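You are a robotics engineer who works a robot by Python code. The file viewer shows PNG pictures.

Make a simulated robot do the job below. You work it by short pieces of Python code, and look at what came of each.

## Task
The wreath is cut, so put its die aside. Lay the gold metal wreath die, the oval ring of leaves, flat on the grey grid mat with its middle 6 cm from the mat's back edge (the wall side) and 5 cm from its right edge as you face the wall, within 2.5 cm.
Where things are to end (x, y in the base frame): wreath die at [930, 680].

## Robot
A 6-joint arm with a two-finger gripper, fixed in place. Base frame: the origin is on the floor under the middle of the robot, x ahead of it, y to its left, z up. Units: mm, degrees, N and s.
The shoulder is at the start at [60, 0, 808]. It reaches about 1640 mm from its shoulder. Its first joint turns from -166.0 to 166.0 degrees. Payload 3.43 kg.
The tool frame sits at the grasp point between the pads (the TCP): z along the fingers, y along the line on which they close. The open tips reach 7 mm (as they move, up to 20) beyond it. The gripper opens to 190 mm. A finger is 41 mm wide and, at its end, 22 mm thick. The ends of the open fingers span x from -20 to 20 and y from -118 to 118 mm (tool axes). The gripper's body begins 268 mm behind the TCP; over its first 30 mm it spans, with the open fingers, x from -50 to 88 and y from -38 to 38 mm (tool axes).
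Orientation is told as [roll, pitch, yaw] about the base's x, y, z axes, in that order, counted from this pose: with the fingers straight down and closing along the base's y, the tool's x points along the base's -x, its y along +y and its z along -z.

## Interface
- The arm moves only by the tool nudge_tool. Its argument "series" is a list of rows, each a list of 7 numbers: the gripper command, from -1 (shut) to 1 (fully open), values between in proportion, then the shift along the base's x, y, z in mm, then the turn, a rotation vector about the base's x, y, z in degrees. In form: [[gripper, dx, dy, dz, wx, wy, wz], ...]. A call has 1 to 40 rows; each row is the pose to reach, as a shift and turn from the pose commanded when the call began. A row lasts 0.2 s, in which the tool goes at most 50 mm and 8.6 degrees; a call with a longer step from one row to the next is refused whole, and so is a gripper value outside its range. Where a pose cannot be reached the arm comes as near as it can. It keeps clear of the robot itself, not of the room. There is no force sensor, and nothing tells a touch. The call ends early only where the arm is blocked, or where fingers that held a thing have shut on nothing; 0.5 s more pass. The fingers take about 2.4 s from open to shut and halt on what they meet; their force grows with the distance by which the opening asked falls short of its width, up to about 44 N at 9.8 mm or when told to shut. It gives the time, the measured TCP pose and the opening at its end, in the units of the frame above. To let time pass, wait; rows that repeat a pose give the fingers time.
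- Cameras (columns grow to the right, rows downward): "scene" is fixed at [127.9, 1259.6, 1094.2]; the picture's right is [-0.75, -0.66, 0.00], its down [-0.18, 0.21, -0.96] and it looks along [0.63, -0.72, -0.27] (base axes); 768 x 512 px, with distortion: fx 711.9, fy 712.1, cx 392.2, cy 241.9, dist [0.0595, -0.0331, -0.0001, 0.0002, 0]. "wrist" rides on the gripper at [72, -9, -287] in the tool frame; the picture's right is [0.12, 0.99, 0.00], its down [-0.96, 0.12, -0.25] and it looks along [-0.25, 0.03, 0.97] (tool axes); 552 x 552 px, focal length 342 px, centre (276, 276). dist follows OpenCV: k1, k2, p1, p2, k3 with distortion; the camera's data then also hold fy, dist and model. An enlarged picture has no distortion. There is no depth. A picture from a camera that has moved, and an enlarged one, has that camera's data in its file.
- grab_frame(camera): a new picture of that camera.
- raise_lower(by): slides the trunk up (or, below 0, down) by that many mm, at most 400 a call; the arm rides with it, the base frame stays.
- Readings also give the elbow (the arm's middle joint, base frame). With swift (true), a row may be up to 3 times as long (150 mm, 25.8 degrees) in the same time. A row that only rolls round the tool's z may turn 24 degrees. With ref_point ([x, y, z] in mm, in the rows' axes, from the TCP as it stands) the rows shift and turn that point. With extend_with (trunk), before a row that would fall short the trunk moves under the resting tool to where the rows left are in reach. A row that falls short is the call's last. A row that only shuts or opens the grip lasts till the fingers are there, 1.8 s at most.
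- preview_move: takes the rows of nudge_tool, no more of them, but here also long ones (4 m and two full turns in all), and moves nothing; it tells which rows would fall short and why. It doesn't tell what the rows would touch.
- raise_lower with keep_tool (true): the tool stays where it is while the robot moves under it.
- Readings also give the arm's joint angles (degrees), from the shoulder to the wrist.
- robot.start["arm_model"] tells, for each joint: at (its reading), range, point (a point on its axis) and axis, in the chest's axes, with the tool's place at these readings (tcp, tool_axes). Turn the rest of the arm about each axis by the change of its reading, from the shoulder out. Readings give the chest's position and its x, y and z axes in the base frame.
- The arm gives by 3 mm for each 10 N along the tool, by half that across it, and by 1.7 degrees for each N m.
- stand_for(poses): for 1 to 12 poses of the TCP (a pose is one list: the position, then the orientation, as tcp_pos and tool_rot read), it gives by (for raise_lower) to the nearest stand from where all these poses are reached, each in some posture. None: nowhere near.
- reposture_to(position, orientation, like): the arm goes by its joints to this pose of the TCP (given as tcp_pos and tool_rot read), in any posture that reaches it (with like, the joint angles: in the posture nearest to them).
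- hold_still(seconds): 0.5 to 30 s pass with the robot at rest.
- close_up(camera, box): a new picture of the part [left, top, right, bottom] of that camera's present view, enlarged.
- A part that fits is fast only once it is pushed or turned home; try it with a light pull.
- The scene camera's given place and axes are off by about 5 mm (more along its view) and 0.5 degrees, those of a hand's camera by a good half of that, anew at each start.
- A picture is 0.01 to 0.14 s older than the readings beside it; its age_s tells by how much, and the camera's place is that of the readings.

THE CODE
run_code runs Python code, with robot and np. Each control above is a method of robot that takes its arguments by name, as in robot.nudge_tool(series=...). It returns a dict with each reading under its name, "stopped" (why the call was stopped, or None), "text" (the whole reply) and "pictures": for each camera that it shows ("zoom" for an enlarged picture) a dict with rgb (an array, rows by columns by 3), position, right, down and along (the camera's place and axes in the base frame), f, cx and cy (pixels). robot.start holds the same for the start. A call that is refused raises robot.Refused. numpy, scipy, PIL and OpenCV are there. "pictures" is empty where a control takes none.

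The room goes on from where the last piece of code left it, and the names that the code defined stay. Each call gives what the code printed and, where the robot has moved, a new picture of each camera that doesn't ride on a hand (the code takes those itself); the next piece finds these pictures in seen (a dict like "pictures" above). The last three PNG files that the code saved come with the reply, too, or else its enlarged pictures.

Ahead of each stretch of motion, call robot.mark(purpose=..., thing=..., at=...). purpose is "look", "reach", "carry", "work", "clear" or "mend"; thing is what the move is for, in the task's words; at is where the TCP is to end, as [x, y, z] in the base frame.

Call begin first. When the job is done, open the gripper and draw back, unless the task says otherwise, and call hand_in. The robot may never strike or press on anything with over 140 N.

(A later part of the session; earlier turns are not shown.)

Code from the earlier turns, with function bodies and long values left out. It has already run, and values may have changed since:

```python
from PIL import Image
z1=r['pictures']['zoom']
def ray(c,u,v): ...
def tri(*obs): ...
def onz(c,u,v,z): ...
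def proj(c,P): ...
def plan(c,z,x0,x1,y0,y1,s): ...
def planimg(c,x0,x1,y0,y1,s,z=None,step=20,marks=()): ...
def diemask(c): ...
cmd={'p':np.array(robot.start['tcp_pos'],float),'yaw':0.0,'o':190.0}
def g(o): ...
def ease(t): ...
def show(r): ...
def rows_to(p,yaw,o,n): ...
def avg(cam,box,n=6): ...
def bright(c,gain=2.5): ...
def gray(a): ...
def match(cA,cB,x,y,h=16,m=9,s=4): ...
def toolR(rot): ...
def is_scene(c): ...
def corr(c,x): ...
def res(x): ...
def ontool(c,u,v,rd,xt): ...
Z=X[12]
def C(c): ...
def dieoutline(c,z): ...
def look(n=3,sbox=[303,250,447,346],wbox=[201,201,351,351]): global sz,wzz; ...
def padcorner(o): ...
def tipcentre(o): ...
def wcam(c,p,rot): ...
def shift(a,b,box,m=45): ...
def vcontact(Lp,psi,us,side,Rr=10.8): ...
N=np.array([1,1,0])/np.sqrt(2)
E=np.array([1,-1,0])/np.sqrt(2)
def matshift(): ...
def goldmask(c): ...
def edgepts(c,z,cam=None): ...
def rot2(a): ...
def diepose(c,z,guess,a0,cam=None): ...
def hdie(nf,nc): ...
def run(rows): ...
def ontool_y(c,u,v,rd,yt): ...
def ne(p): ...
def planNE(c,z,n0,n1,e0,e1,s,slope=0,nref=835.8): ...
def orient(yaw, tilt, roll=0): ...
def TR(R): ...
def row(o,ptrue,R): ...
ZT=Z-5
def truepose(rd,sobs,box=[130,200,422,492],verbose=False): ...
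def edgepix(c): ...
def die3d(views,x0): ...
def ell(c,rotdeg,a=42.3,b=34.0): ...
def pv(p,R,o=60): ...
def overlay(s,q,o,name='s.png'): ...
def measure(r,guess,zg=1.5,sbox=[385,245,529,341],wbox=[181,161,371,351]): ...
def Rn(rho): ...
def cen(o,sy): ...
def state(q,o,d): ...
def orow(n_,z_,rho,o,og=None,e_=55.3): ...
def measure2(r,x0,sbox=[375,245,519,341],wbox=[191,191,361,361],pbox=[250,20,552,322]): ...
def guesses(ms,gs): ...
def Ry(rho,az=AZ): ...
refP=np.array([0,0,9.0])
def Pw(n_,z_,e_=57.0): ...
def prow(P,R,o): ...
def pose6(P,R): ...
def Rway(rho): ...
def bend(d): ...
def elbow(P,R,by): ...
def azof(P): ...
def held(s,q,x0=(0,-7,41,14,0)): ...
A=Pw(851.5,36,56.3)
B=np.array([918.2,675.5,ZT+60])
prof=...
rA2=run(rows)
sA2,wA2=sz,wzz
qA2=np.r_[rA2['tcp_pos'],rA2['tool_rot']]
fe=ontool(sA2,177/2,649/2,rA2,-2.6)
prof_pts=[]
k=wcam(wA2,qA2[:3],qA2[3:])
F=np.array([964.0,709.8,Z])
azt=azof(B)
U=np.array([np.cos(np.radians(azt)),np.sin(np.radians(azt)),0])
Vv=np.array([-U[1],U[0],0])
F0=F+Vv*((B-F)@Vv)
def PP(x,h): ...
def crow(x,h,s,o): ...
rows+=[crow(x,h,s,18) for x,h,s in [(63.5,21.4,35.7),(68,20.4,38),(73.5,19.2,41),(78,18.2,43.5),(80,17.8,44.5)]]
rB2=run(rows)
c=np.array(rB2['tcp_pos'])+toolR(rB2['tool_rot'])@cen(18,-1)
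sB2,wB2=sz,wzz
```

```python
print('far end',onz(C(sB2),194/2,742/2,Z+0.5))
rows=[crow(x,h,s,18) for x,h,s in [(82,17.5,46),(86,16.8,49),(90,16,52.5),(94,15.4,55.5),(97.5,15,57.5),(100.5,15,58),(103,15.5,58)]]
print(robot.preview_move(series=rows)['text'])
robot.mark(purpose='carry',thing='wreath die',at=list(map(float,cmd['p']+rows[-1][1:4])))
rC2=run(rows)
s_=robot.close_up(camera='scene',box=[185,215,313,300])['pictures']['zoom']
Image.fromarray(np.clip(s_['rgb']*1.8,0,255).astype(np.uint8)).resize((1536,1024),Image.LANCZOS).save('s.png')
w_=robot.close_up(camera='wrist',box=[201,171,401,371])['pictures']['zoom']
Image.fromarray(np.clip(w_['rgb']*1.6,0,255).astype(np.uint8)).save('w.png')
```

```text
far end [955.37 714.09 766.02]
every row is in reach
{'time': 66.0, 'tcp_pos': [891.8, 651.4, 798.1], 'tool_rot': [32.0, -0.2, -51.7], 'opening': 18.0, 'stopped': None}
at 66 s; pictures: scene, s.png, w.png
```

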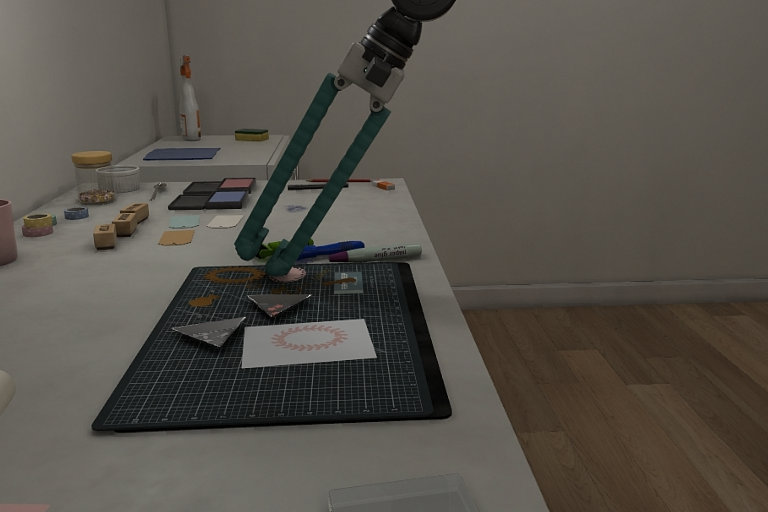

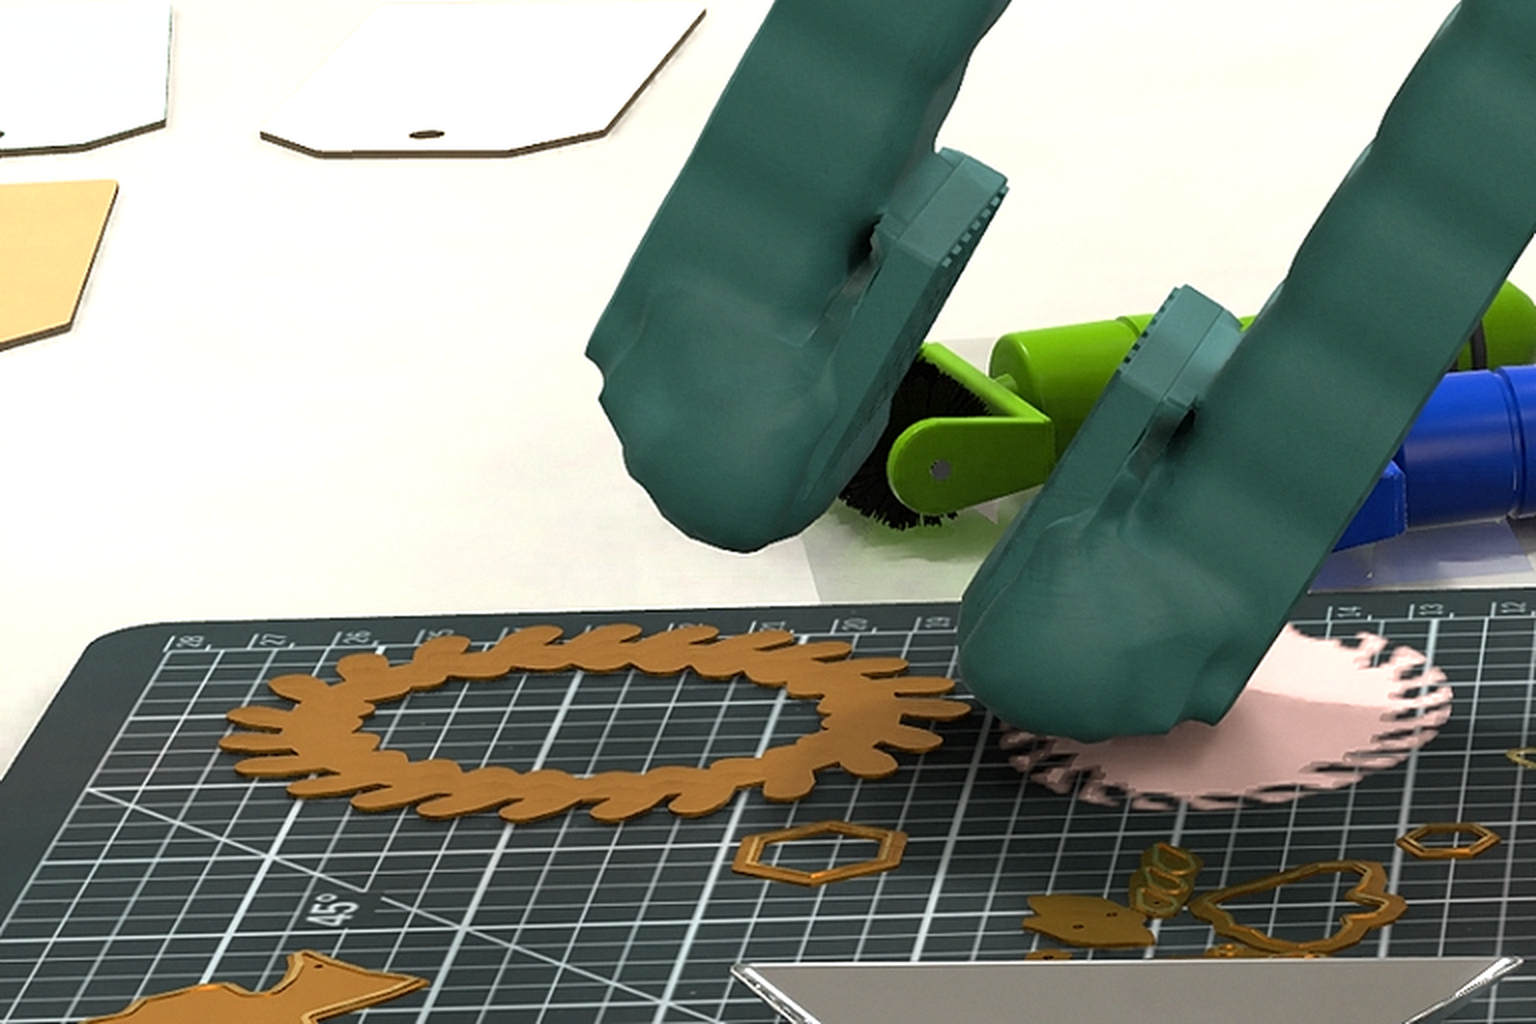

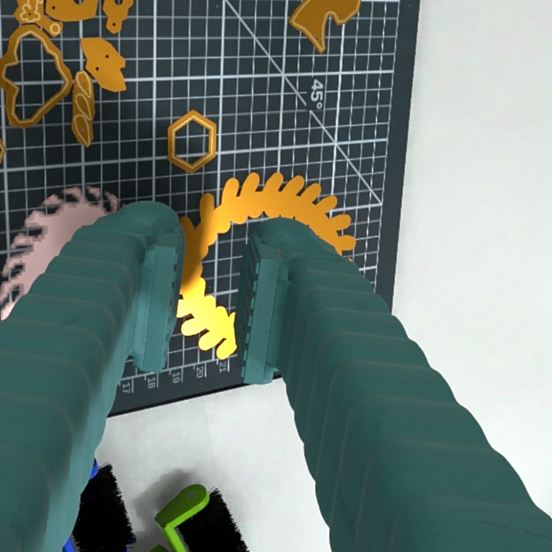

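```python
rows=[];n=9
for i in range(1,n+1):
    s=ease(i/n);d=-U*90*s**1.5+np.array([0,0,175*s]);o=18 if i<4 else min(190,18+(i-3)*32)
    rows.append([g(o),*map(float,d),0,0,0])
print(robot.preview_move(series=rows)['text'])
robot.mark(purpose='clear',thing='wreath die',at=list(map(float,cmd['p']+rows[-1][1:4])))
rD2=run(rows)
f1=robot.close_up(camera='scene',box=[170,245,320,345])['pictures']['zoom']
f2=robot.close_up(camera='wrist',box=[191,176,391,376])['pictures']['zoom']
for c in (f2,f1):
    d=diepose(c,Z+1,np.array([925,680.]),62);print('to target',np.linalg.norm(d[:2]-[930,680]).round(1),'back edge',round(1201.5-d[:2]@N[:2],1),'right edge',round(219.9-d[:2]@E[:2],1))
Image.fromarray(np.hstack([planimg(C(f2),830,1030,570,770,4,marks=[(930,680)]),planimg(C(f1),830,1030,570,770,4,marks=[(930,680)])])).save('p0.png')
f3=robot.close_up(camera='scene',box=[140,220,440,420])['pictures']['zoom']
Image.fromarray(np.clip(np.hstack([z1['rgb'],f3['rgb']])*1.6,0,255).astype(np.uint8)).save('cmp.png')
```

```text
every row is in reach
{'time': 68.5, 'tcp_pos': [818.3, 596.4, 973.8], 'tool_rot': [31.9, 0.1, -51.7], 'opening': 146.1, 'stopped': None}
die [929.26 680.93  62.46] n 1138.6 e 175.6 med 0.48
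to target 1.2 back edge 62.9 right edge 44.3
die [925.43 679.83  62.56] n 1135.1 e 173.7 med 0.6
to target 4.6 back edge 66.4 right edge 46.2
at 69 s; pictures: scene, p0.png, cmp.png
```

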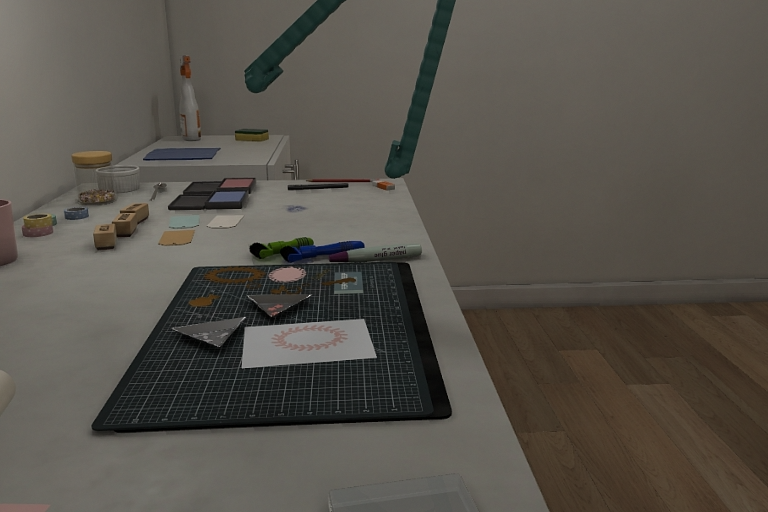

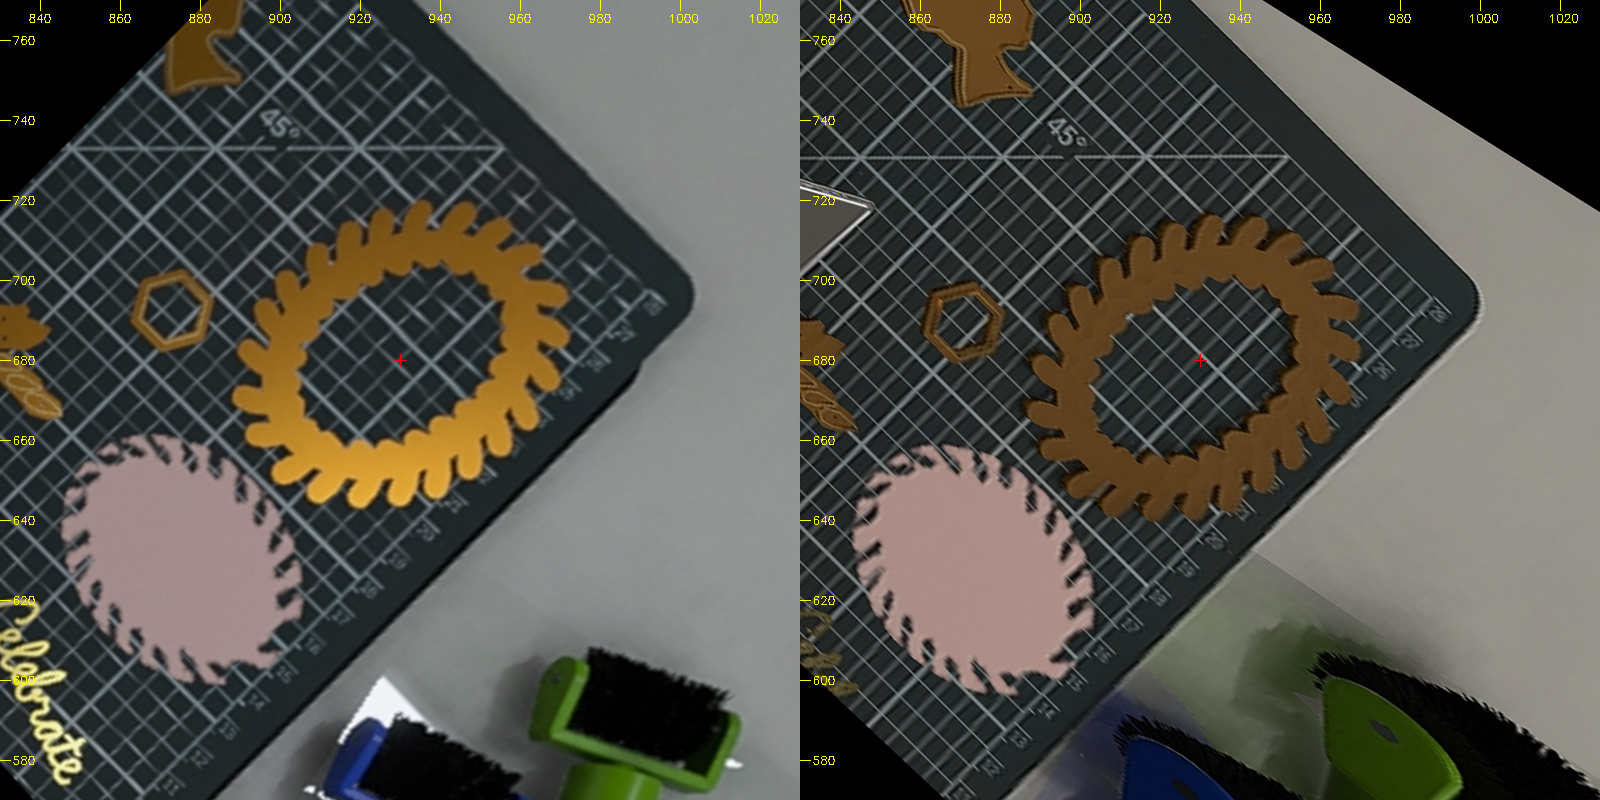

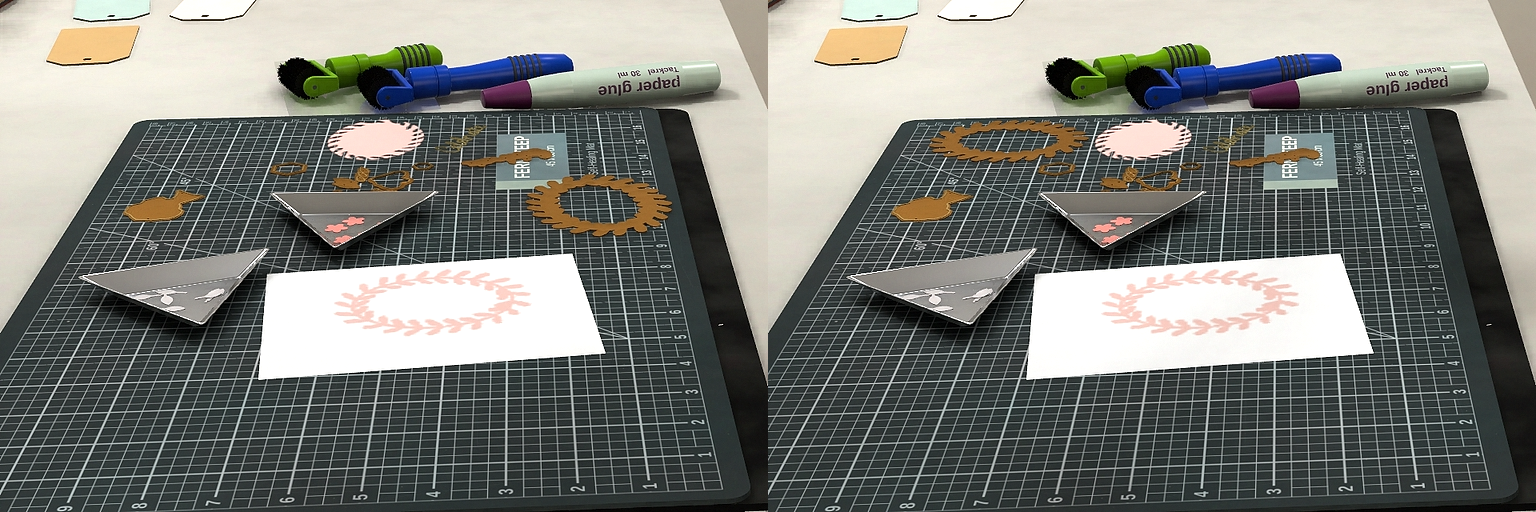

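Request:
hand_in()

```text
Handed in.
```

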